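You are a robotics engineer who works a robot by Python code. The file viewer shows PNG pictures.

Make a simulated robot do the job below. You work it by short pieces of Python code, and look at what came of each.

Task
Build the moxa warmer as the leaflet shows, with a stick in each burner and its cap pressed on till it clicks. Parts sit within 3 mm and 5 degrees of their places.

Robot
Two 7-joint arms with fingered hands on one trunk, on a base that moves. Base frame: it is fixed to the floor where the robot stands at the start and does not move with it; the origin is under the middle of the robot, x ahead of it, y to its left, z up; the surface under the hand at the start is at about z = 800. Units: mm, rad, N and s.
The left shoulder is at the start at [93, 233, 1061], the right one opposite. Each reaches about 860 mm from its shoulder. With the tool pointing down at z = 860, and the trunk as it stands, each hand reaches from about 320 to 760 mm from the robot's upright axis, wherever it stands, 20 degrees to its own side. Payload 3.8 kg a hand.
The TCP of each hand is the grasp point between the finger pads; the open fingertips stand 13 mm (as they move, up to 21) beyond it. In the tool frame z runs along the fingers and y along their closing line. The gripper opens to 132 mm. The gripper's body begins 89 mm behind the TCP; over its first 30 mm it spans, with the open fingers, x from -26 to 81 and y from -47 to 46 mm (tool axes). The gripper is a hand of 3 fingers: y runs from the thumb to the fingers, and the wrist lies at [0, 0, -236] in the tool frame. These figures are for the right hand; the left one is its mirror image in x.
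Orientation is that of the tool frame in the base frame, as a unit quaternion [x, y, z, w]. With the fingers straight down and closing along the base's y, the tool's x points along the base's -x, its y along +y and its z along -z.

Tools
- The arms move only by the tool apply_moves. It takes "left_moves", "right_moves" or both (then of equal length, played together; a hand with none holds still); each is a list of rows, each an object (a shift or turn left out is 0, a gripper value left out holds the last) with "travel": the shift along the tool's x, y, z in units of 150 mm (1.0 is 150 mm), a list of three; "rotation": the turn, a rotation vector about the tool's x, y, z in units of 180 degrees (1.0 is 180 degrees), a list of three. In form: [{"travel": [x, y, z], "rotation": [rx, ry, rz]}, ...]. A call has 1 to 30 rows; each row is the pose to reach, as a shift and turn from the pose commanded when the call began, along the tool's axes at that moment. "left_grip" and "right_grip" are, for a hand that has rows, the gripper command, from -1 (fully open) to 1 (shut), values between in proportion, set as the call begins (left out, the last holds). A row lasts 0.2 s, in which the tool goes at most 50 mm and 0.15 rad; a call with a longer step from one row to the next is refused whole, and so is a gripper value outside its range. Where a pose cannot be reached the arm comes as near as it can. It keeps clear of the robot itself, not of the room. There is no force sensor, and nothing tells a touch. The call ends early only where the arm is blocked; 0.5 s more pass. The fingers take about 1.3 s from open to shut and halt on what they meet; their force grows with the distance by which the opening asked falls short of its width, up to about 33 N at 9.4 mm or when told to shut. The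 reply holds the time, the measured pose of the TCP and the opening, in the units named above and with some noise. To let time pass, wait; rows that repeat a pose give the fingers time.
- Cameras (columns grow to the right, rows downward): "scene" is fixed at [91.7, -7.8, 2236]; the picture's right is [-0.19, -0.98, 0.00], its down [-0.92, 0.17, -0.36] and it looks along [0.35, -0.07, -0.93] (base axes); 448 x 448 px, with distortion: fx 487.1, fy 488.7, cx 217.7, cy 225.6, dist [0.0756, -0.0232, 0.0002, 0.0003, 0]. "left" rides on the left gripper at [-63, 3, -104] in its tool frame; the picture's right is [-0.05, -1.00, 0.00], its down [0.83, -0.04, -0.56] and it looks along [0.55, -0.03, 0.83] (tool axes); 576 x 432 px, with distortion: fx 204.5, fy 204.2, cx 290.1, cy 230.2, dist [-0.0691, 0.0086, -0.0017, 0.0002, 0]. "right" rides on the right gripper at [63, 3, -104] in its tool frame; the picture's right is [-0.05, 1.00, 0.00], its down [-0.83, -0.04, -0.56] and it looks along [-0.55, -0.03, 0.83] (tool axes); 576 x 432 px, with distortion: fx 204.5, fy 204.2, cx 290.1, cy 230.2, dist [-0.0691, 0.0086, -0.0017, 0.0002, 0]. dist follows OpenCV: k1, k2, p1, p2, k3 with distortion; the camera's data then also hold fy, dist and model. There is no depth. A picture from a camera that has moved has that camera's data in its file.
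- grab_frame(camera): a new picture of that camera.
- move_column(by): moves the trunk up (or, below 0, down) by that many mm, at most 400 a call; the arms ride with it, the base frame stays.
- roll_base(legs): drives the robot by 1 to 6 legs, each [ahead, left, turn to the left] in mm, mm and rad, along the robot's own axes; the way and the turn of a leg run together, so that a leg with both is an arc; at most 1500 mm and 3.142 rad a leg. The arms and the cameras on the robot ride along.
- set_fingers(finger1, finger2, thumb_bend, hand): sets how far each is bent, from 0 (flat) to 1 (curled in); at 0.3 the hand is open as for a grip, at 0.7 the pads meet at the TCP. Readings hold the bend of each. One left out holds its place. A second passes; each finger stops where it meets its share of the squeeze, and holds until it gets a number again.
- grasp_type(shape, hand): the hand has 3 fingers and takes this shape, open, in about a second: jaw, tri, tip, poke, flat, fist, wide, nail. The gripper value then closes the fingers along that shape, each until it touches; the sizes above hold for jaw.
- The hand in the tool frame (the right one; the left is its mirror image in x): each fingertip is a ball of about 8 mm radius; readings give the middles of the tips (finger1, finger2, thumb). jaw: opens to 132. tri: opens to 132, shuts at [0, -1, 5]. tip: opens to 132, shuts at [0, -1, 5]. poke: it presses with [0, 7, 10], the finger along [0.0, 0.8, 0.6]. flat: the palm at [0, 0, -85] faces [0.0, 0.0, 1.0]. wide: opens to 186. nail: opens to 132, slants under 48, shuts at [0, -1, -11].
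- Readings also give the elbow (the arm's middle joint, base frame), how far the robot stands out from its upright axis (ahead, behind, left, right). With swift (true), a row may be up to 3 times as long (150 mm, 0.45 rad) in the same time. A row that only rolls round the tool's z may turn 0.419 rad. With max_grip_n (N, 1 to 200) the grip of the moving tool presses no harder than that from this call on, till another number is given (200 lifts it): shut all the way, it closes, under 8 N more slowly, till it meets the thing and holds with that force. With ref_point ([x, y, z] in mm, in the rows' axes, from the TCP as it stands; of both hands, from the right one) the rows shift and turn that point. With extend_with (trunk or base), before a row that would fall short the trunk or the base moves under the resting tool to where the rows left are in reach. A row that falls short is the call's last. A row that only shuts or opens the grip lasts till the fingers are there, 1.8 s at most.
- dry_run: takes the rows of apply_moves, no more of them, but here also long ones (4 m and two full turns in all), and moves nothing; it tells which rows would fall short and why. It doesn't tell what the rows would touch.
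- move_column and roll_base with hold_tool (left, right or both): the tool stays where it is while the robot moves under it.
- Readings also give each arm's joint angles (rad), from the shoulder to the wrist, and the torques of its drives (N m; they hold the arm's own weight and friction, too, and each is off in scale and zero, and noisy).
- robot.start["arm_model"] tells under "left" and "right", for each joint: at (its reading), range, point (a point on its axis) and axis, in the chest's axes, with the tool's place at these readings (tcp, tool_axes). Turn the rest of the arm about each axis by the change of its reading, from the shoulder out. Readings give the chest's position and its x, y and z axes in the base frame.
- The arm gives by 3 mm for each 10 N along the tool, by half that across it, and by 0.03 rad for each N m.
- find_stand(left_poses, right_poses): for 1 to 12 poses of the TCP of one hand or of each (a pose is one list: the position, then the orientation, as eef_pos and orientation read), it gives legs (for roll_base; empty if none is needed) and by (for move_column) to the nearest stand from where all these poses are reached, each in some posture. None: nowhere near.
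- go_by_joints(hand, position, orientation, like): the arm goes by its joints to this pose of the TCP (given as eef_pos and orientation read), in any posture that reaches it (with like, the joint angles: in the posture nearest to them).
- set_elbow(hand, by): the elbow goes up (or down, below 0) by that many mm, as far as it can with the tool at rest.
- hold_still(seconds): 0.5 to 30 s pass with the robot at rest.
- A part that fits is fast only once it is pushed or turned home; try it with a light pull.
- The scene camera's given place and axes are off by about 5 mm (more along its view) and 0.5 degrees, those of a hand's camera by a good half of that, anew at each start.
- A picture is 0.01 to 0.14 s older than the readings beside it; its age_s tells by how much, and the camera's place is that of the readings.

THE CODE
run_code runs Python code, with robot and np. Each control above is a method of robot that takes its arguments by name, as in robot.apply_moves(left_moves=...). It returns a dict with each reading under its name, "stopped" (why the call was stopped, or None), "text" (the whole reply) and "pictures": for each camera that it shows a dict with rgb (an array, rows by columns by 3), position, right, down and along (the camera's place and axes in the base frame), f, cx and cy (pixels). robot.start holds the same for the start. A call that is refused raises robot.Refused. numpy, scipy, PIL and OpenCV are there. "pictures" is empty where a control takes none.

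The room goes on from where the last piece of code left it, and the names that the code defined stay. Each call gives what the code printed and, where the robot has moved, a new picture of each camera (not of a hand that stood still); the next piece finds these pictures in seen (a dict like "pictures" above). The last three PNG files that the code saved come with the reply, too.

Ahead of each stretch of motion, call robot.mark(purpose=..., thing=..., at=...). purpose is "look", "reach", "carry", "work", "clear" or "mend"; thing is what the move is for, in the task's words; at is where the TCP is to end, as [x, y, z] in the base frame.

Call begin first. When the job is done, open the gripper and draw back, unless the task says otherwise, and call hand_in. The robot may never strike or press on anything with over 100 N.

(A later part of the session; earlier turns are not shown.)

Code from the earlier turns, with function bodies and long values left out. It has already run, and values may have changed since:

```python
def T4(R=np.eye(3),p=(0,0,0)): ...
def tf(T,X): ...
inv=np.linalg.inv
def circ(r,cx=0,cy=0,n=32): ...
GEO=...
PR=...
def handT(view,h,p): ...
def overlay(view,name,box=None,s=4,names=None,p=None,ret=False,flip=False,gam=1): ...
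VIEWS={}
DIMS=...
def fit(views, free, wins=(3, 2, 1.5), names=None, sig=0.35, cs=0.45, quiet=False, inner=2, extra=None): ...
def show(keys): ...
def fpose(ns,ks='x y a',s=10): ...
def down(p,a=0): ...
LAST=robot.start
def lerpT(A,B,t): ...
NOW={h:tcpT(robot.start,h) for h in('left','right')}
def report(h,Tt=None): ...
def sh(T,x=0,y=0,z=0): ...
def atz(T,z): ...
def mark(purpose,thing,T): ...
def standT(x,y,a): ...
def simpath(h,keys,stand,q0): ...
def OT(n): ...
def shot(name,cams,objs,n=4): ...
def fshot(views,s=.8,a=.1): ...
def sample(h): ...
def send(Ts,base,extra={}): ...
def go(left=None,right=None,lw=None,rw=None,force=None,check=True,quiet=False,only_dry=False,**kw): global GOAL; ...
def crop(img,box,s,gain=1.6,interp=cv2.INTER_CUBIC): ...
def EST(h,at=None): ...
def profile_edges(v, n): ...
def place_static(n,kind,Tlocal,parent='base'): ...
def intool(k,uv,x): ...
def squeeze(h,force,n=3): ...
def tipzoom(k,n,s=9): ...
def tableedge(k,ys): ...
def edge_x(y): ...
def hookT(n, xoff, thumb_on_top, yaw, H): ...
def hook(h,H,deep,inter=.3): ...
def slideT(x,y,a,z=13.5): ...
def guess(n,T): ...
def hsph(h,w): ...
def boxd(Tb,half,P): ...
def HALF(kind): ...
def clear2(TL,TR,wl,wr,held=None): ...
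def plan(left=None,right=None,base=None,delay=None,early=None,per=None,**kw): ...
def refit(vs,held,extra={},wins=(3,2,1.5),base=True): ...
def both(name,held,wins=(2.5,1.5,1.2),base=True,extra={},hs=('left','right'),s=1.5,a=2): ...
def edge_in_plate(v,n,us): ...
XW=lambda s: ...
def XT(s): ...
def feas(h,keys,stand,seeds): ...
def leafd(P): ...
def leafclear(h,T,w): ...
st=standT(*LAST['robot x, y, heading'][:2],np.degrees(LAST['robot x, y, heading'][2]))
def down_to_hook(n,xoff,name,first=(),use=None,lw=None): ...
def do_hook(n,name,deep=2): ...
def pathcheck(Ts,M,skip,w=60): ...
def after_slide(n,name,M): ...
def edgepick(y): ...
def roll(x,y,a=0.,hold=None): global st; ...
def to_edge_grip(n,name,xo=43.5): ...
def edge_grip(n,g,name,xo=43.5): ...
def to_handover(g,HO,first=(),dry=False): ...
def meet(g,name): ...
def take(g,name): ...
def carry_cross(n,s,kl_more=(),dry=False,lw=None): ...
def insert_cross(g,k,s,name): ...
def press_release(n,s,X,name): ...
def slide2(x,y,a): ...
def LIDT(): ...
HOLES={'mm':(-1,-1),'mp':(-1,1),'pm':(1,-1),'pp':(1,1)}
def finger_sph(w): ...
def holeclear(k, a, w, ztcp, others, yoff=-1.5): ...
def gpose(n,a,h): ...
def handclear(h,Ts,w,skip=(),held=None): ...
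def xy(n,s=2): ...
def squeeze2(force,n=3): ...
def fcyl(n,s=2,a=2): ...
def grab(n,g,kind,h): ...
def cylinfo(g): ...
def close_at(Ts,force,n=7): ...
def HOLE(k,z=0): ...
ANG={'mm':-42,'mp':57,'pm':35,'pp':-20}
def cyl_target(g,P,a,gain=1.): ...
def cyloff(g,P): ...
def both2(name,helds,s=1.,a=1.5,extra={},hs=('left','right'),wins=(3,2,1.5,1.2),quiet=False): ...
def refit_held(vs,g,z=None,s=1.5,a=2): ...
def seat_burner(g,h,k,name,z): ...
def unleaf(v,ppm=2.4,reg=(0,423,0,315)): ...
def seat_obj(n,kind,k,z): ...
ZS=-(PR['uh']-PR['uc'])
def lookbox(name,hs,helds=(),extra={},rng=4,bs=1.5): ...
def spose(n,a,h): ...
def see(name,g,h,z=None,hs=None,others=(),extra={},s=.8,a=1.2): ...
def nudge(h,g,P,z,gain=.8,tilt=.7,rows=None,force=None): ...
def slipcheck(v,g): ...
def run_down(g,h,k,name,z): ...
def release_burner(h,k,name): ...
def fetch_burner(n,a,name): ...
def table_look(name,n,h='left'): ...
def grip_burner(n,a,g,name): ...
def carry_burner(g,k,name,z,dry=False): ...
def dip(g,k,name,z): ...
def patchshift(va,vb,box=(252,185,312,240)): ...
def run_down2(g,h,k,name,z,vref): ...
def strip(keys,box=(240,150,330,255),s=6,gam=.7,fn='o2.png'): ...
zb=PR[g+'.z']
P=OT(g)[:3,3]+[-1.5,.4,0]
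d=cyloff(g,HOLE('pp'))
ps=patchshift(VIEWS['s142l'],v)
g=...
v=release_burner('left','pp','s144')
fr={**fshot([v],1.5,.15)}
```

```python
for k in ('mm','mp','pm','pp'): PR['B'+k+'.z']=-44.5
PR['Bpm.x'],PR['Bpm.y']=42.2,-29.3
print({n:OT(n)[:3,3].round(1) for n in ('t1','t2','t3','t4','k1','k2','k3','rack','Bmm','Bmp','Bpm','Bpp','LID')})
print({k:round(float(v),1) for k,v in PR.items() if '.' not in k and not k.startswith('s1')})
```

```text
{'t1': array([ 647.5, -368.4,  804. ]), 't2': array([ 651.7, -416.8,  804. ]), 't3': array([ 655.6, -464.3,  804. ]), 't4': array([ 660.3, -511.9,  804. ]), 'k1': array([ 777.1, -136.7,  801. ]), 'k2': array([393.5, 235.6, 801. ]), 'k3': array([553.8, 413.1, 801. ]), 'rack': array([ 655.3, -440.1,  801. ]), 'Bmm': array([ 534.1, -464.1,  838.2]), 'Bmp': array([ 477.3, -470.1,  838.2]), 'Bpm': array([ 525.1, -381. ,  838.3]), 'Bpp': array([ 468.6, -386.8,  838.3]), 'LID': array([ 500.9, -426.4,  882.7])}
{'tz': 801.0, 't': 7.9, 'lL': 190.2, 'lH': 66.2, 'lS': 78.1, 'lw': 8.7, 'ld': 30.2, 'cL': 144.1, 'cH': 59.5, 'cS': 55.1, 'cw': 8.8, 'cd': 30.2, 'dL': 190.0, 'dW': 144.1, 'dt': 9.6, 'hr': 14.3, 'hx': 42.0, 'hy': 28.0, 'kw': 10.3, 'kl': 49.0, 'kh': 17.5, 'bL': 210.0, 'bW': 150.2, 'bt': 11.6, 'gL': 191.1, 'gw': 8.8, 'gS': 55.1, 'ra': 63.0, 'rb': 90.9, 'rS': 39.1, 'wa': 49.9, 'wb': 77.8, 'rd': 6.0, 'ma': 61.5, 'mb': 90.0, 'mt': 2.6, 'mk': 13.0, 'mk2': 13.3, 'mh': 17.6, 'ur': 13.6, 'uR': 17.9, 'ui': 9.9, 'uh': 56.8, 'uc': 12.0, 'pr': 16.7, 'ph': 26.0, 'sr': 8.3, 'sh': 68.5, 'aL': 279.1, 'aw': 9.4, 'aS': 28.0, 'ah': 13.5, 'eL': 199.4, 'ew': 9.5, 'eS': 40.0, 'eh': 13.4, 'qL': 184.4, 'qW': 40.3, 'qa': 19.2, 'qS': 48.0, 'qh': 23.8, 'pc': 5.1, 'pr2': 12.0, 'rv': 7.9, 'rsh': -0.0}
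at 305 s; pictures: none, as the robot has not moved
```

```python
oth={k:[(17.9,12.3),(8.3,30)] for k in HOLES}
for k in HOLES:
    print(k,{a:round(float(holeclear(k,a,24,28,oth,-2.6)),0) for a in range(-130,-20,15)})
oth={k:[(17.9,12.3),(16.7,38.5)] for k in HOLES}
print('caps')
for k in HOLES:
    print(k,{a:int(holeclear(k,a,42,30,oth,-1.5)) for a in range(-90,91,15)})
print(LAST['right_joints'] if 'right_joints' in LAST else list(LAST))
```

```text
mm {-130: 13.0, -115: 15.0, -100: 12.0, -85: 11.0, -70: 12.0, -55: 14.0, -40: 11.0, -25: 9.0}
mp {-130: 13.0, -115: 12.0, -100: 13.0, -85: 16.0, -70: 14.0, -55: 11.0, -40: 9.0, -25: 9.0}
pm {-130: 10.0, -115: 14.0, -100: 12.0, -85: 11.0, -70: 12.0, -55: 14.0, -40: 14.0, -25: 10.0}
pp {-130: 9.0, -115: 10.0, -100: 13.0, -85: 16.0, -70: 14.0, -55: 12.0, -40: 12.0, -25: 14.0}
caps
mm {-90: -4, -75: -4, -60: 0, -45: 9, -30: 6, -15: 2, 0: 3, 15: 5, 30: 2, 45: 2, 60: -1, 75: -4, 90: -2}
mp {-90: -2, -75: -2, -60: -4, -45: 0, -30: 2, -15: 3, 0: 5, 15: 2, 30: 2, 45: 7, 60: 8, 75: 0, 90: -4}
pm {-90: -4, -75: -4, -60: 0, -45: 9, -30: 6, -15: 3, 0: 1, 15: 4, 30: 11, 45: 5, 60: -1, 75: -4, 90: -2}
pp {-90: -2, -75: -2, -60: -4, -45: 0, -30: 6, -15: 10, 0: 4, 15: 2, 30: 3, 45: 6, 60: 8, 75: 0, 90: -4}
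['stopped', 'text', 'time', 'left_eef_pos', 'left_orientation', 'left_grip_width', 'left_shape', 'left_bend', 'left_fingertips', 'left_joint angles', 'left_joint torques', 'left_elbow', 'right_eef_pos', 'right_orientation', 'right_grip_width', 'right_shape', 'right_bend', 'right_fingertips', 'right_joint angles', 'right_joint torques', 'right_elbow', "left joints allow a turn about the tool's z of", 'trunk travel left (down, up)', 'robot x, y, heading', 'stands out', 'chest position', 'chest axes', 'pictures']
at 305 s; pictures: none, as the robot has not moved
```

```python
def railclear(T,w):
    S=finger_sph(w);Q=tf(T,S[:,:3]);d=999
    for n,(L,ww,Sp,h) in {'r1':(PR['aL'],PR['aw'],PR['aS'],PR['ah']),'r2':(PR['eL'],PR['ew'],PR['eS'],PR['eh'])}.items():
        for s in(-1,1):
            d=min(d,(boxd(OT(n)@T4(p=(0,s*Sp,h/2)),np.array([L/2,ww/2,h/2]),Q)-S[:,3]).min())
    return d
print(OT('r1').round(2),OT('r2').round(2))
HC=19.  # TCP above cap bottom
for n in('k2','k3'): print(n,{a:int(railclear(gpose(n,a,HC),50)) for a in range(-60,100,15)})
st=standT(*LAST['robot x, y, heading']) if False else st
qL=LAST['left_joint angles'];qR=LAST['right_joint angles']
WAIT=down((470,-215,935),70)
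simpath('left',[EST('left'),sh(EST('left'),z=45),gpose('k2',60,80),gpose('k2',60,HC),gpose('k2',60,100),WAIT,down(HOLE('mp',60),57)],st,qL)
simpath('right',[EST('right'),spose('t4',-85,-1.5),spose('t4',-85,110),down(HOLE('mp',100),-85),down(HOLE('mp',28),-85),spose('t1',-85,110),spose('t1',-85,0),down(HOLE('pp',100),-85),down(HOLE('pp',28),-85)],st,qR)
```

```text
[[  1.    -0.08   0.   530.77]
 [  0.08   1.     0.   332.94]
 [  0.     0.     1.   801.  ]
 [  0.     0.     0.     1.  ]] [[  1.    -0.08   0.   537.27]
 [  0.08   1.     0.   132.69]
 [  0.     0.     1.   801.  ]
 [  0.     0.     0.     1.  ]]
k2 {-60: 20, -45: 14, -30: 11, -15: 10, 0: 13, 15: 10, 30: 12, 45: 18, 60: 27, 75: 35, 90: 44}
k3 {-60: 21, -45: 14, -30: 8, -15: 4, 0: 2, 15: 2, 30: 5, 45: 10, 60: 16, 75: 24, 90: 27}
left [ 468. -389.  942.] err 0.0 marg 0.34 [ 2.38  0.33 -1.3   1.41 -1.31  1.67 -0.31] elbow [ 447. -101. 1153.]
left [395. 235. 881.] err 0.0 marg 0.13 [ 1.89  2.25 -1.46  2.13 -1.29  1.42 -0.23] elbow [ 104.  293. 1155.]
left [395. 235. 820.] err 0.0 marg 0.33 [ 1.78  2.2  -1.57  2.15 -1.38  1.21 -0.21] elbow [ 119.  295. 1155.]
left [395. 235. 901.] err 0.0 marg 0.31 [ 1.83  2.26 -1.35  2.11 -1.24  1.45 -0.24] elbow [ 102.  290. 1162.]
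left [ 470. -215.  935.] err 0.0 marg 0.18 [ 2.23  0.88 -1.25  1.96 -1.27  1.63  1.24] elbow [ 447.   82. 1144.]
left [ 478. -472.  943.] err 0.0 marg 0.38 [ 2.47  0.07 -1.35  0.97 -1.26  1.63  0.86] elbow [ 410. -181. 1153.]
right [ 659. -513.  871.] err 0.0 marg 0.42 [ 1.98  1.19 -1.32  1.4   1.7  -1.59  0.58] elbow [ 407. -673. 1097.]
right [ 662. -515.  982.] err 0.0 marg 0.22 [ 2.21  1.17 -1.34  1.25  1.79 -1.79  0.52] elbow [ 407. -655. 1149.]
right [ 478. -472.  983.] err 0.0 marg 0.24 [ 2.26  1.5  -1.27  2.09  2.01 -1.71  1.05] elbow [ 331. -726. 1166.]
right [ 478. -471.  911.] err 0.0 marg 0.33 [ 2.12  1.51 -1.33  2.18  1.87 -1.56  1.07] elbow [ 333. -733. 1142.]
right [ 651. -369.  982.] err 0.0 marg 0.28 [ 2.31  0.91 -1.4   1.26  1.85 -1.73  0.79] elbow [ 442. -575. 1164.]
right [ 647. -369.  872.] err 0.0 marg 0.34 [ 2.13  0.93 -1.44  1.41  1.76 -1.54  0.86] elbow [ 449. -593. 1113.]
right [ 468. -388.  983.] err 0.0 marg 0.35 [ 2.34  1.27 -1.3   2.08  2.03 -1.66  1.27] elbow [ 381. -672. 1181.]
right [ 468. -388.  911.] err 0.0 marg 0.34 [ 2.21  1.26 -1.37  2.17  1.88 -1.53  1.31] elbow [ 390. -677. 1151.]
at 305 s; pictures: none, as the robot has not moved
```

```python
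ex={}
for n in('t1','t2','t3','t4'): ex.update(xy(n,1.5))
vs=lookbox('s145',['right'],extra=ex);sample('right')
print('t4 top in tool',tf(inv(NOW['right']),tf(OT('t4'),[0,0,PR['sh']])))
overlay(vs[0],'o1.png',box=(150,0,480,300),s=3,gam=.8)
print([k for k in PR if k.startswith('t4')],[PR[k] for k in PR if k.startswith('t4')])
```

```text
right vs aim [-0.74  1.33  0.59] vs reading [0.17 1.75 1.01]
base.x=501.18(0.08) base.y=-428.16(0.28) base.a=96.27(0.08) t1.x=72.07(1.50) t1.y=1.87(1.50) t2.x=21.04(0.39) t2.y=2.09(0.15) t3.x=-24.03(0.32) t3.y=3.08(0.18) t4.x=-70.52(0.33) t4.y=0.97(0.17)
{'rbase': 0.18, 'rrack': 0.16, 'rt4': 0.57, 'rX2': 0.23, 'rLID': 0.19, 'rBmm': 0.35}
t4 top in tool [ 1.2   3.04 28.3 ]
o1.png box (150, 0, 480, 300) s 3
['t4.x', 't4.y', 't4.z', 't4.a', 't4.rx', 't4.ry'] [np.float64(-70.51707874880583), np.float64(0.9702580644027737), 3.0, 0.0, np.float64(1.273194446233462), np.float64(-0.940773946380658)]
at 305 s; pictures: o1.png
```

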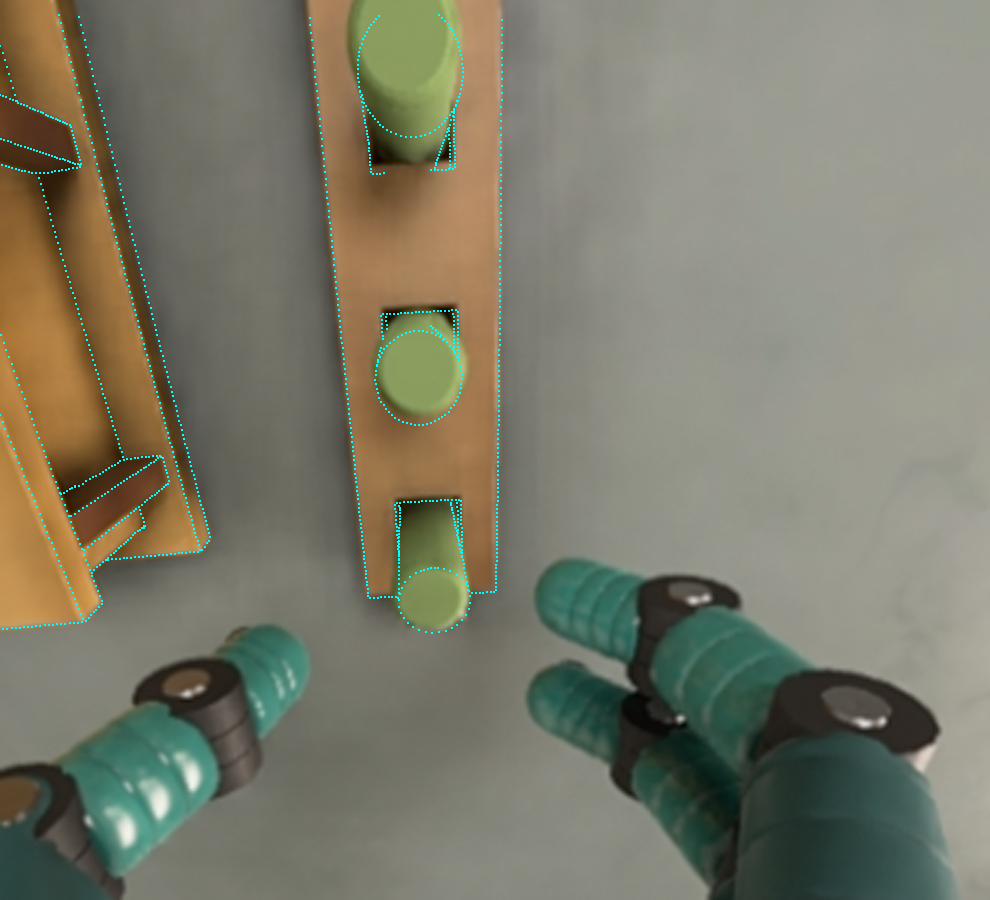

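```python
def g_stick(p): return [([circ(p['sr'])],0,p['sh']-p['sc'],'nb'),([circ(p['sr2'])],p['sh']-.05,p['sh'],'nb')]
GEO['stick']=g_stick;PR['sc']=1.5;PR['sr2']=6.9;PR['sh']=70.
print(DIMS.get('stick'))
DIMS['stick']=(DIMS['stick']+' sc sr2') if isinstance(DIMS['stick'],str) else list(DIMS['stick'])+['sc','sr2']
VV=[VIEWS[k] for k in('s145r','s133l','s133bl','s134l','s132l')]
TS=['t1','t2','t3','t4']
fr={}
for n in TS: fr.update({n+'.x':({'t1':72,'t2':24,'t3':-24,'t4':-72}[n],1),n+'.y':(0,1),n+'.rx':(0,2.5),n+'.ry':(0,2.5)})
fr.update({'sh':(None,3),'sc':(None,.5),'sr2':(None,.5),'sr':(None,.3),'qS':(None,.3),'qh':(None,1),'qa':(None,.5)})
fr.update(fpose(['rack'],s=1));fr.update(fshot(VV,1.5,.15))
s_=fit(VV,fr,wins=(4,3,2,1.5,1.2),quiet=True,names=TS+['rack','LID','base'])
show([k for k in fr if not k.startswith('s1')]);print({k:(x[0],round(x[1],2)) for k,x in s_.items()})
overlay(VV[0],'o1.png',box=(230,0,350,230),s=4,gam=.8);overlay(VV[2],'o2.png',box=(330,0,576,200),s=4,gam=.8)
```

```text
sr sh
t1.x=72.16(0.27) t1.y=1.13(0.67) t1.rx=1.61(0.56) t1.ry=-0.50(0.24) t2.x=24.30(0.34) t2.y=0.42(0.31) t2.rx=0.84(0.27) t2.ry=-1.52(0.30) t3.x=-23.23(0.54) t3.y=0.79(0.34) t3.rx=0.68(0.29) t3.ry=-1.98(0.46) t4.x=-71.85(0.67) t4.y=1.33(0.32) t4.rx=1.62(0.28) t4.ry=-1.28(0.57) sh=67.98(0.18) sc=0.34(0.10) sr2=7.35(0.03) sr=8.72(0.02) qS=48.04(0.05) qh=23.75(0.16) qa=19.35(0.06) rack.x=655.17(0.06) rack.y=-439.24(0.09) rack.a=94.67(0.04)
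{('s145r', 'base'): (265, 0.19), ('s145r', 'rack'): (277, 0.14), ('s145r', 't2'): (43, 0.55), ('s145r', 't3'): (53, 0.46), ('s145r', 't4'): (68, 0.69), ('s145r', 'LID'): (247, 0.2), ('s133l', 'base'): (161, 0.25), ('s133l', 'rack'): (318, 0.13), ('s133l', 't1'): (66, 0.39), ('s133l', 't2'): (88, 0.36), ('s133l', 't3'): (96, 0.49), ('s133l', 't4'): (95, 0.39), ('s133l', 'LID'): (390, 0.37), ('s133bl', 'base'): (179, 0.31), ('s133bl', 'rack'): (308, 0.14), ('s133bl', 't1'): (43, 0.43), ('s133bl', 't2'): (98, 0.48), ('s133bl', 't3'): (103, 0.24), ('s133bl', 't4'): (103, 0.31), ('s133bl', 'LID'): (441, 0.29), ('s134l', 'base'): (178, 0.31), ('s134l', 'rack'): (326, 0.16), ('s134l', 't1'): (41, 0.45), ('s134l', 't2'): (96, 0.37), ('s134l', 't3'): (105, 0.26), ('s134l', 't4'): (106, 0.29), ('s134l', 'LID'): (470, 0.31), ('s132l', 'base'): (155, 0.2), ('s132l', 'rack'): (290, 0.13), ('s132l', 't1'): (72, 0.32), ('s132l', 't2'): (86, 0.35), ('s132l', 't3'): (92, 0.44), ('s132l', 't4'): (92, 0.45), ('s132l', 'LID'): (348, 0.27)}
o1.png box (230, 0, 350, 230) s 4
o2.png box (330, 0, 576, 200) s 4
at 305 s; pictures: o1.png, o2.png
```

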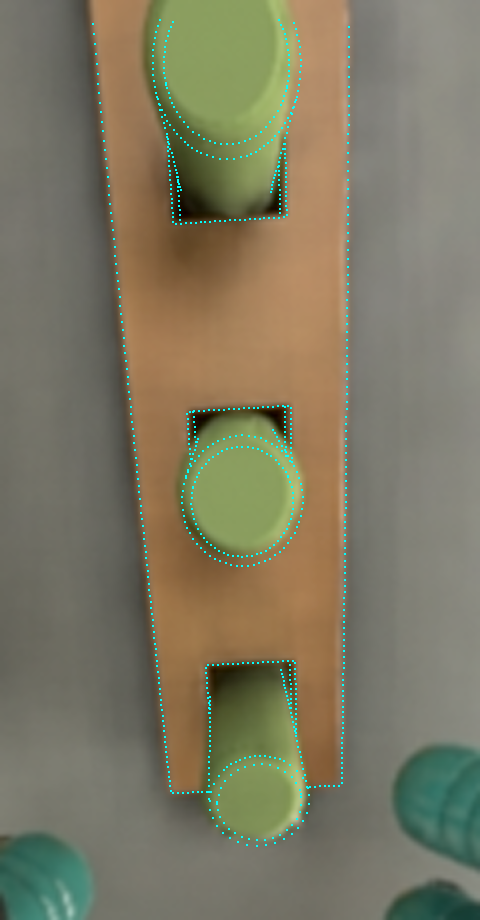

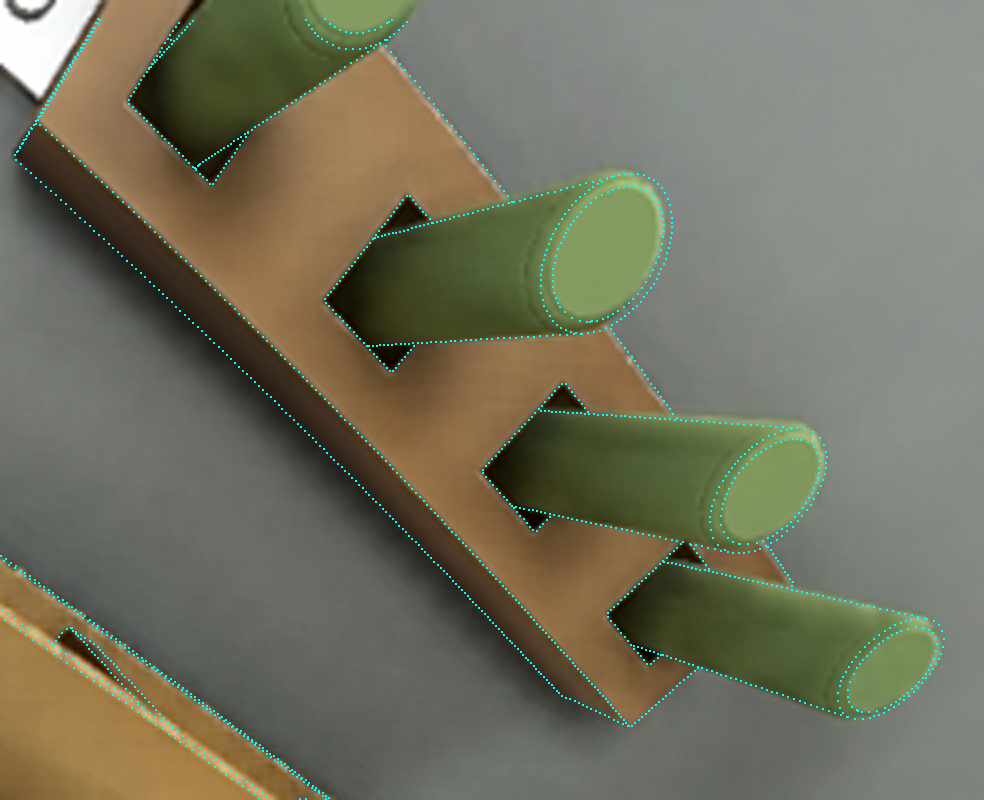

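```python
for n,x in zip(TS,(72,24,-24,-72)): PR.update({n+'.x':x,n+'.y':0.,n+'.rx':0.,n+'.ry':0.})
PR.update(sh=70.5,sc=1.9,sr=8.7,sr2=6.9)
fr={}
for n,x in zip(TS,(72,24,-24,-72)): fr.update({n+'.x':(x,.5),n+'.y':(0,.5)})
fr.update({'sh':(None,2),'sc':(None,.2),'sr2':(None,.3),'sr':(None,.3)})
fr.update(fpose(['rack'],s=1));fr.update(fshot(VV,1.5,.15))
s_=fit(VV,fr,wins=(2,1.5,1.2),quiet=True,names=TS+['rack','LID','base'])
show([k for k in fr if not k.startswith('s1')]);print({k:(x[0],round(x[1],2)) for k,x in s_.items() if k[1][0]=='t'})
overlay(VV[0],'o1.png',box=(230,0,350,230),s=4,gam=.8);overlay(VV[2],'o2.png',box=(330,0,576,200),s=4,gam=.8)
```

```text
t1.x=71.98(0.07) t1.y=0.22(0.09) t2.x=23.95(0.08) t2.y=0.28(0.07) t3.x=-23.94(0.10) t3.y=0.33(0.06) t4.x=-71.69(0.14) t4.y=0.39(0.07) sh=69.79(0.12) sc=1.60(0.09) sr2=7.13(0.03) sr=8.93(0.02) rack.x=655.15(0.05) rack.y=-439.24(0.08) rack.a=94.67(0.04)
{('s145r', 't2'): (53, 0.3), ('s145r', 't3'): (65, 0.47), ('s145r', 't4'): (80, 0.24), ('s133l', 't1'): (66, 0.19), ('s133l', 't2'): (90, 0.36), ('s133l', 't3'): (96, 0.29), ('s133l', 't4'): (94, 0.27), ('s133bl', 't1'): (43, 0.19), ('s133bl', 't2'): (104, 0.33), ('s133bl', 't3'): (109, 0.26), ('s133bl', 't4'): (102, 0.18), ('s134l', 't1'): (44, 0.19), ('s134l', 't2'): (104, 0.35), ('s134l', 't3'): (110, 0.26), ('s134l', 't4'): (103, 0.18), ('s132l', 't1'): (73, 0.34), ('s132l', 't2'): (87, 0.42), ('s132l', 't3'): (95, 0.25), ('s132l', 't4'): (95, 0.25)}
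o1.png box (230, 0, 350, 230) s 4
o2.png box (330, 0, 576, 200) s 4
at 305 s; pictures: o1.png, o2.png
```

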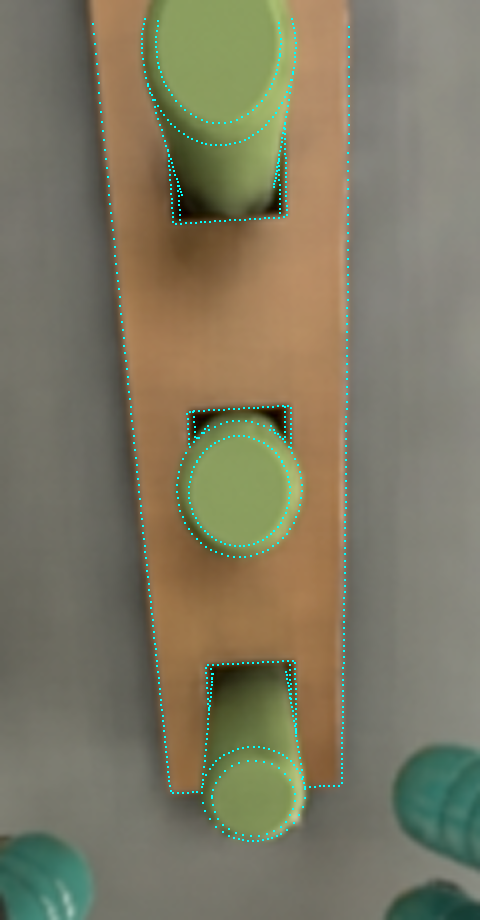

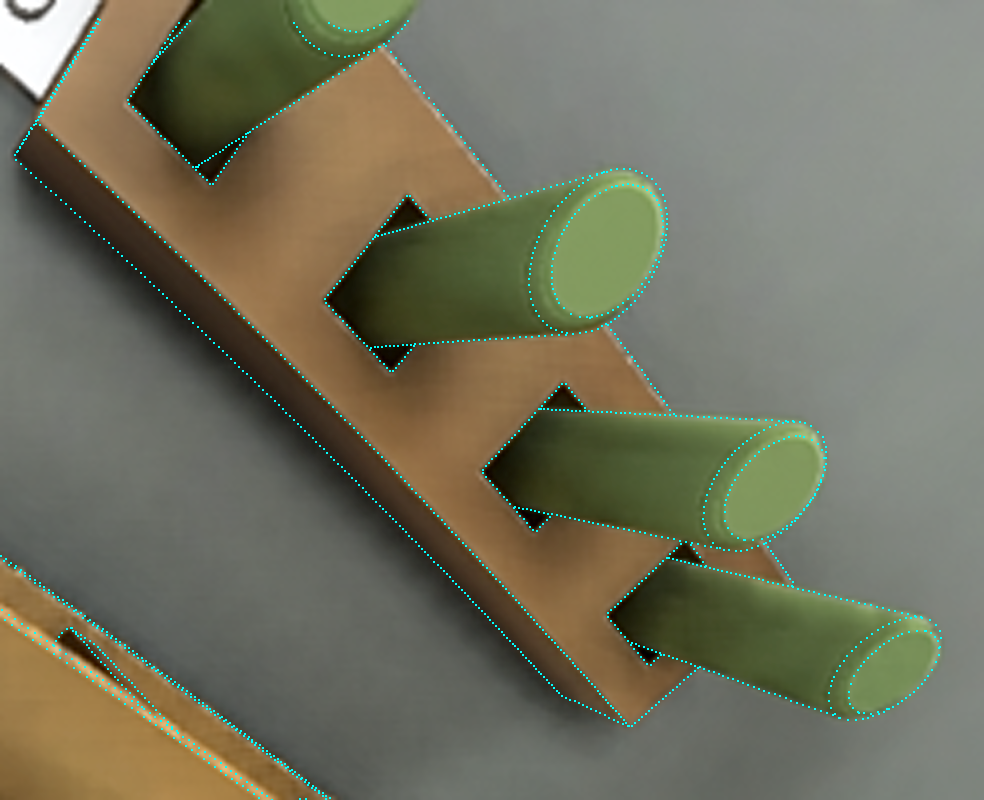

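```python
def spose(n,a,h): return down(tf(OT(n),[0,0,PR['sh']+h]),a)@T4(p=(0,-2.3,0))
vs=lookbox('s146',['right']);sample('right')
EL=EST('left');GK=gpose('k2',60,HC);GS=spose('t4',-85,-1.5)
kl=[sh(EL,z=45),atz(lerpT(EL,GK,.3),935),sh(GK,z=62),sh(GK,z=16)];kr=[GS]
kw=dict(v=46,w=.14,rad=28,v1=6)
Ts=plan(kl,kr,{'left':EL,'right':EST('right')},**kw);handclear('left',Ts['left'][1:],52);handclear('right',Ts['right'],32)
mark('reach','stick (right hand) and cap (left hand)',GS)
r=go(left=kl,right=kr,lw=52,rw=32,**kw)
v=table_look('s147','k2');fit([v],{**fshot([v],1.5,.15),**xy('k2',2)},wins=(2.5,1.5,1.2),names=['k2','r1','r2','k3'],quiet=True);show(xy('k2'))
NOW['left']=handT(v,'left',PR);print('k2 bottom in tool',tf(inv(NOW['left']),OT('k2')[:3,3]))
overlay(v,'o1.png',box=(200,130,380,290),s=5,gam=.8)
vr=lookbox('s148',['right'])[0];sample('right');print('t4 top in tool',tf(inv(NOW['right']),tf(OT('t4'),[0,0,PR['sh']])))
overlay(vr,'o2.png',box=(200,130,380,290),s=5,gam=.8)
```

```text
right vs aim [-0.3  -0.26 -0.11] vs reading [0.04 1.37 0.91]
base.x=501.13(0.07) base.y=-428.40(0.15) base.a=96.23(0.07)
{'rbase': 0.19, 'rrack': 0.14, 'rt2': 0.35, 'rt3': 0.44, 'rt4': 0.23, 'rX1': 0.3, 'rX2': 0.24, 'rLID': 0.19, 'rBmm': 0.36}
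left clearance {'k2': 10, 'Bpp': 28}
right clearance {'t3': 25, 't4': 8}
rows 19
t=309.5 left pos [393.  233.1 835.6] w 52.6 tips [[-11.6, 34.1, 5.0], [12.5, 33.8, 5.1], [-0.3, -35.5, 4.0]] q [1.738, 2.206, -1.496, 2.143, -1.344, 1.237, -0.22] | err mm [-1.75 -1.74 -0.4 ] deg [ 0.04  0.16 -0.16]
t=309.5 right pos [ 657.9 -510.9  870.9] w 32.5 tips [[11.1, 22.6, 5.3], [-12.4, 24.0, 5.5], [0.4, -25.2, 4.2]] q [1.972, 1.185, -1.314, 1.405, 1.695, -1.59, 0.59] | err mm [-0.4   0.02 -1.39] deg [-0.08 -0.08 -0.13]
vs aim [-2.06 -1.35 -2.  ]
k2.x=393.21(0.18) k2.y=235.58(0.14)
k2 bottom in tool [-2.17  0.35 32.96]
o1.png box (200, 130, 380, 290) s 5
right vs aim [-0.24  0.74 -0.61] vs reading [0.18 0.72 0.78]
base.x=501.11(0.07) base.y=-428.38(0.13) base.a=96.29(0.07)
{'rbase': 0.2, 'rrack': 0.14, 'rt2': 0.29, 'rt3': 0.38, 'rt4': 0.3, 'rX1': 0.35, 'rX2': 0.26, 'rLID': 0.12, 'rBmm': 0.32}
t4 top in tool [-0.75  2.47 -2.1 ]
o2.png box (200, 130, 380, 290) s 5
at 309 s; pictures: scene, right, left, o1.png, o2.png
```

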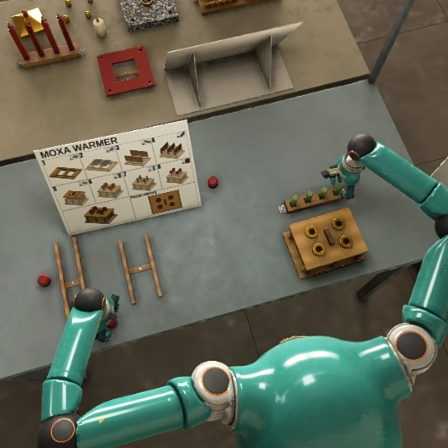

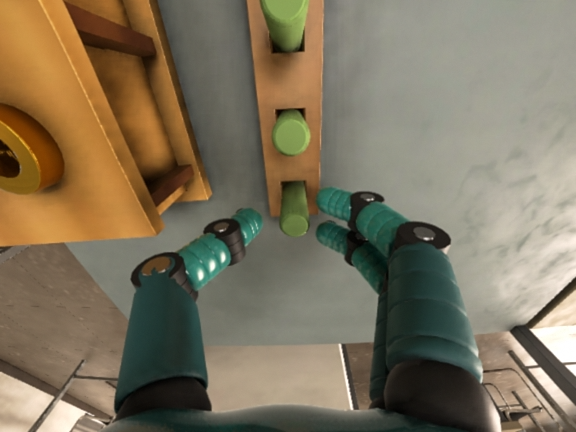

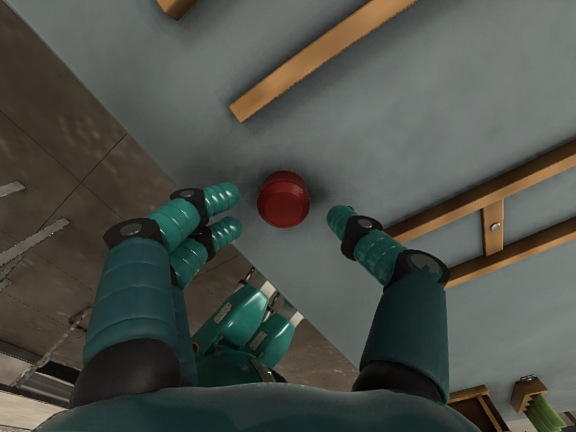

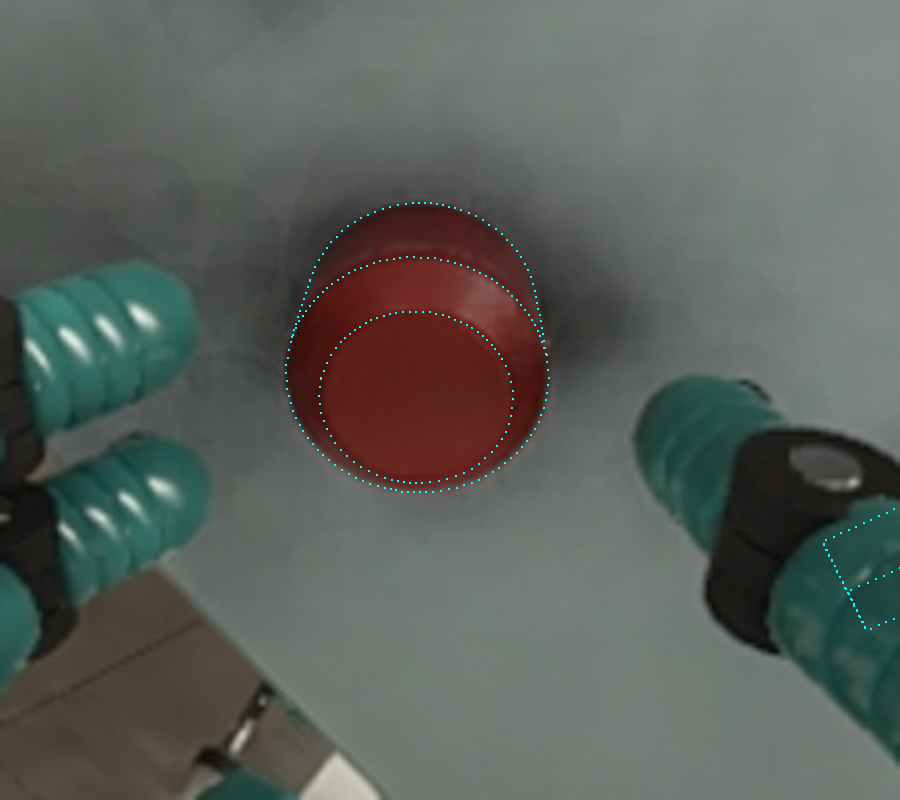

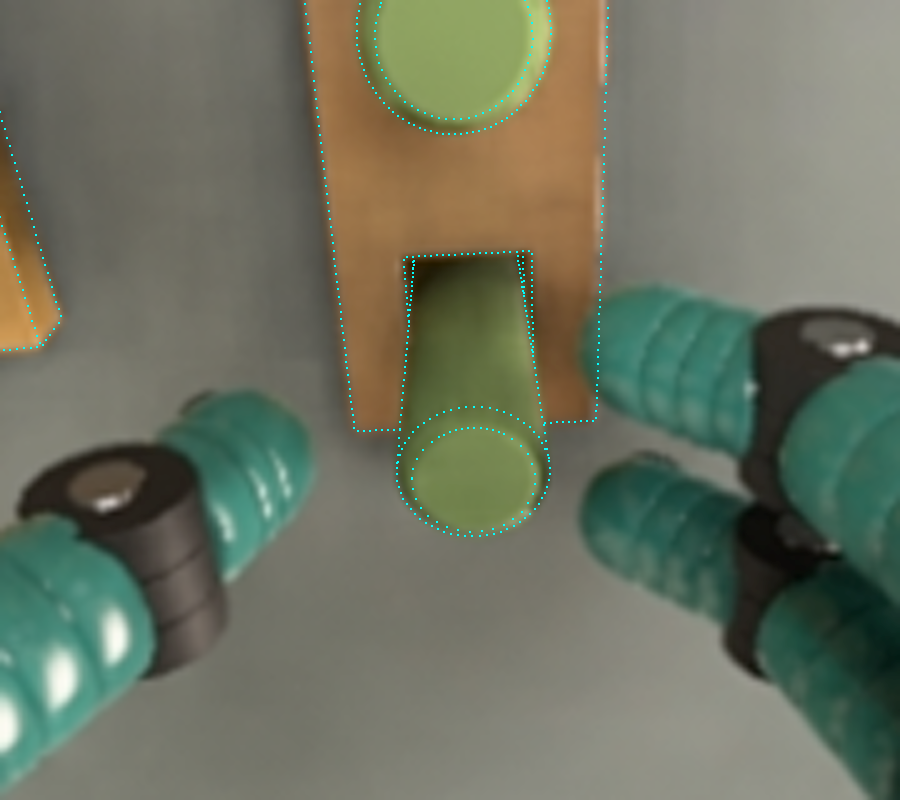

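```python
sample('left');EL=EST('left');ER=EST('right');GK=gpose('k2',60,HC)
GKc=GK.copy();print(EL[:3,3],NOW['left'][:3,3],GK[:3,3])
r=send({'left':[lerpT(EL,GK,f) for f in(.45,.8,1)],'right':[ER]*3},{'left':EL,'right':ER},{'right_grip':1.,'max_grip_n':15})
v=table_look('s149','k2');e=tf(inv(NOW['left']),OT('k2')[:3,3]);print('k2 bottom in tool',e)
zk=e[2]
if abs(e[0])<2 and abs(e[1]-1.5)<2.2 and 16.5<e[2]<21.5:
    squeeze('left',25,3)
    grab('k2','gk2','cap','left');v=shot('s150',['left'],['gk2'],n=4)[0]
    fit([v],{**fcyl('gk2'),'gk2.z':(zk,.3)},wins=(3,2,1.5),names=['gk2'],quiet=True);cylinfo('gk2')
    overlay(v,'o1.png',box=(200,130,380,290),s=5,gam=.8,names=['gk2'])
report('right')
grab('t4','gt4','stick','right');zs=PR['gt4.z']
g,vr=see('s151','gt4','right',zs);overlay(vr,'o2.png',box=(200,130,380,290),s=5,gam=.8);print(zs)
```

```text
[392.69 233.65 834.13] [392.52 233.54 833.97] [394.51 234.83 820.  ]
vs aim [0.93 0.44 1.95]
k2 bottom in tool [ 0.93  2.09 21.04]
t=312.4 left pos [397.2 235.7 822.6] w 27.4 tips [[-11.5, 20.9, 4.4], [12.3, 21.9, 5.9], [-0.5, -18.8, 2.3]] q [1.717, 2.185, -1.515, 2.131, -1.361, 1.199, -0.218]
gk2 bottom in tool [ 1.15  1.91 21.03] axis [-0.61 -1.88] deg
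o1.png box (200, 130, 380, 290) s 5
t=312.4 right pos [ 658.  -511.1  871.1] w 8.5 tips [[11.5, 7.3, 4.0], [-11.9, 12.9, 4.5], [0.3, -12.0, 3.3]] q [1.972, 1.185, -1.314, 1.405, 1.695, -1.59, 0.59]
right vs aim [0.12 0.04 0.05] fit {'rLID': 0.11, 'r51g': 0.28} base [np.float64(501.15), np.float64(-428.49), np.float64(96.32)]
s151g bottom in tool [-0.03  1.85 67.29] axis [ 0.86 -0.03] deg
o2.png box (200, 130, 380, 290) s 5
67.29941083617439
at 312 s; pictures: scene, right, left, o1.png, o2.png
```

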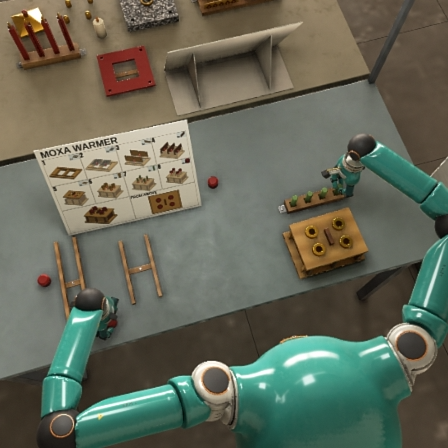

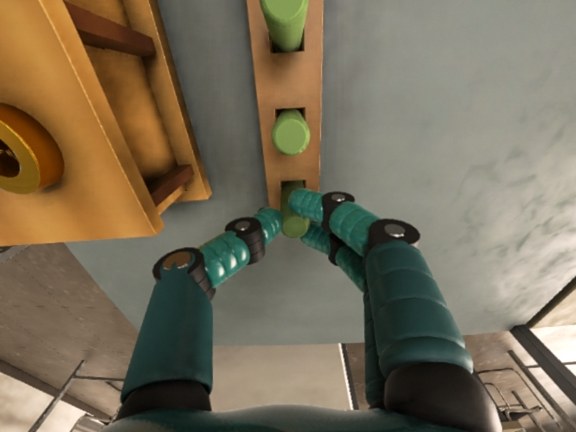

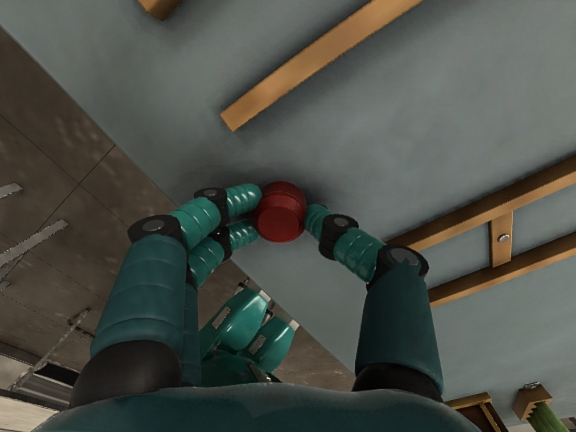

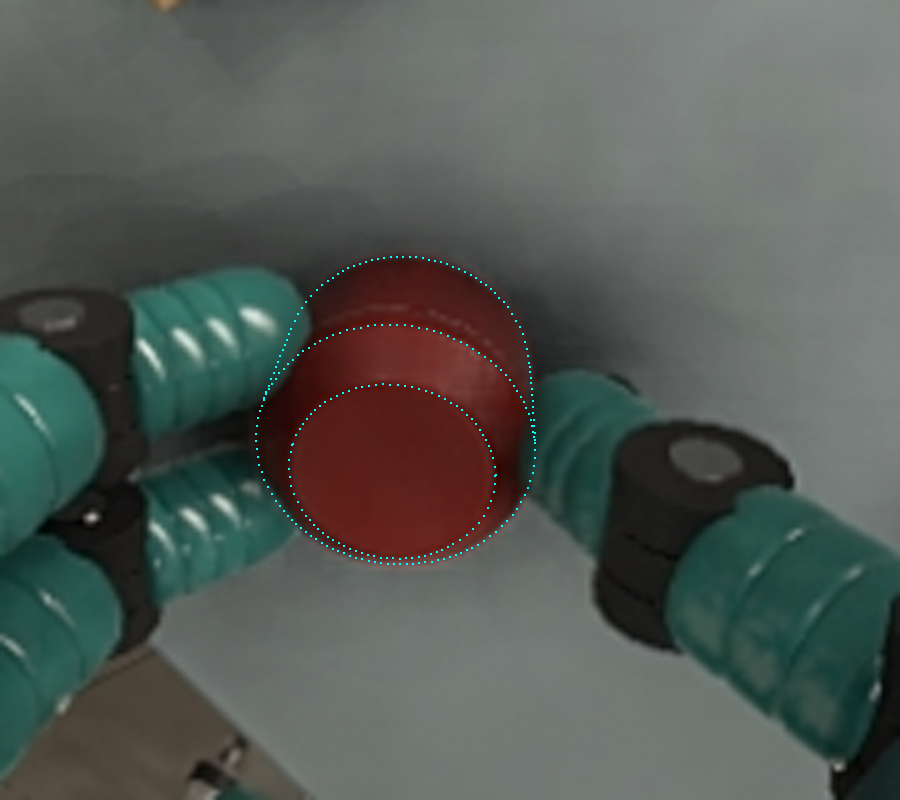

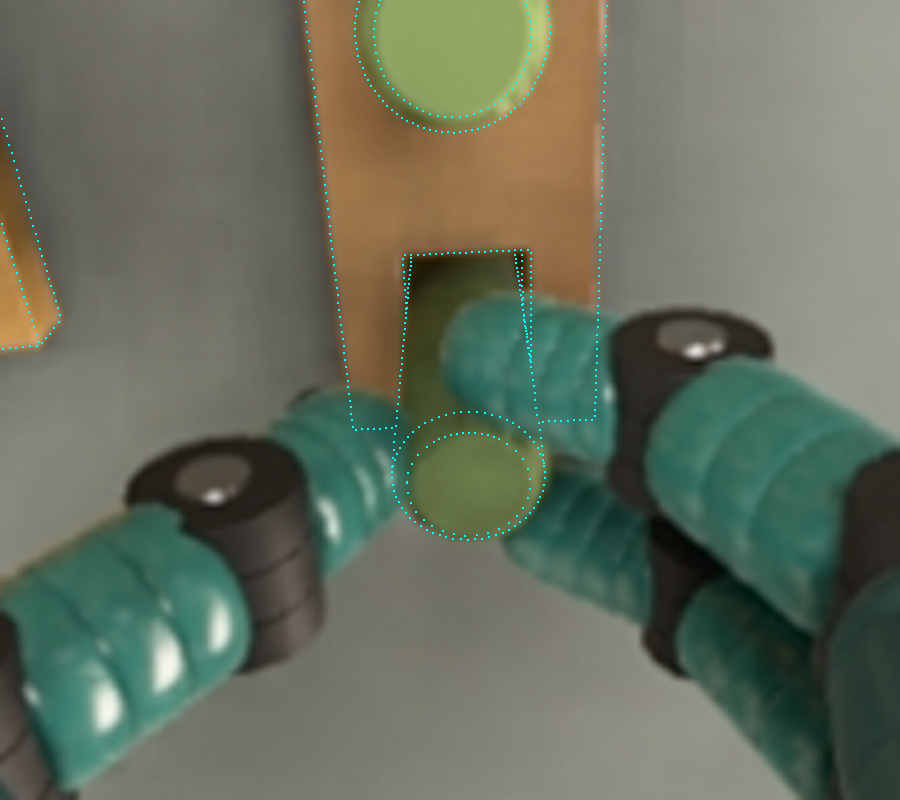

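```python
def BORE(k,z=0): return tf(OT('B'+k),[0,0,PR['uh']])+[0,0,z]
ANGS=-85
EL=EST('left');ER=EST('right');AR=cyl_target(g,BORE('mp',7),ANGS)
WAIT=down((480,-200,930),70)
zc=AR[2,3]+14
kr=[sh(ER,z=45),atz(lerpT(ER,AR,.12),zc),sh(AR,z=14),AR]
kl=[sh(EL,z=55),atz(lerpT(EL,WAIT,.4),925),WAIT]
kw=dict(v=40,w=.12,rad=22,v0=5,acc=8,v1=5)
Ts=plan(kl,kr,{'left':EL,'right':ER},**kw);handclear('right',Ts['right'][4:-1],12,held=g);handclear('left',Ts['left'][2:],28,held='gk2');clear2(Ts['left'][-3:],Ts['right'][-3:],28,12)
print(np.array([T[:3,3] for T in Ts['right']]).round(0).tolist())
```

```text
right clearance {'t3': 29, 'LID': 24, 'Bmm': 21, 'Bmp': 12}
left clearance {}
hand-hand, hand-plate: [(160, 0), (144, 0), (136, 0)]
[[658.0, -510.0, 877.0], [658.0, -510.0, 885.0], [658.0, -510.0, 896.0], [657.0, -510.0, 911.0], [654.0, -509.0, 929.0], [648.0, -508.0, 949.0], [639.0, -506.0, 972.0], [617.0, -501.0, 983.0], [592.0, -496.0, 983.0], [567.0, -491.0, 983.0], [543.0, -485.0, 983.0], [522.0, -481.0, 983.0], [504.0, -477.0, 983.0], [490.0, -474.0, 983.0], [479.0, -472.0, 981.0], [476.0, -471.0, 974.0], [476.0, -471.0, 969.0]]
at 312 s; pictures: none, as the robot has not moved
```

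```python
mark('carry','stick',cyl_target(g,BORE('mp',-51),ANGS))
r=go(left=kl,right=kr,**kw)
g,v=see('s152',g,'right',zs,hs=['right','left'],others=['gk2']);sample('right');sample('left');d=cyloff(g,BORE('mp'))
overlay(v,'o1.png',box=(230,130,360,260),s=7,gam=.8);overlay(VIEWS['s152l'],'o2.png',box=(190,240,400,400),s=5,gam=.8)
```

```text
rows 17
t=316.2 left pos [ 481.4 -201.3  929.8] w 27.0 tips [[-11.5, 20.9, 4.4], [12.3, 21.9, 5.9], [0.3, -20.1, 3.6]] q [2.204, 0.923, -1.253, 1.953, -1.29, 1.628, 1.182] | err mm [ 1.4 -1.3 -0.2] deg [-0.16  0.03 -0.2 ]
t=316.2 right pos [ 476.2 -470.6  968.3] w 8.4 tips [[12.0, 8.5, 4.8], [-11.9, 12.9, 4.5], [0.3, -12.0, 3.3]] q [2.178, 1.475, -1.215, 2.108, 1.972, -1.719, 1.091] | err mm [ 0.46  0.25 -1.01] deg [-0.13  0.38 -0.22]
right vs aim [0.7  0.39 0.03] fit {'rLID': 0.25, 'r52g': 0.3, 'lLID': 0.11, 'l52g': 0.27} base [np.float64(501.96), np.float64(-428.94), np.float64(96.44)]
s152g bottom in tool [-0.14  0.61 67.29] axis [ 0.91 -1.81] deg
s152g bottom vs goal [-1.97  0.56  7.03] tilt deg [2.23 0.21]
o1.png box (230, 130, 360, 260) s 7
o2.png box (190, 240, 400, 400) s 5
at 316 s; pictures: scene, right, left, o1.png, o2.png
```

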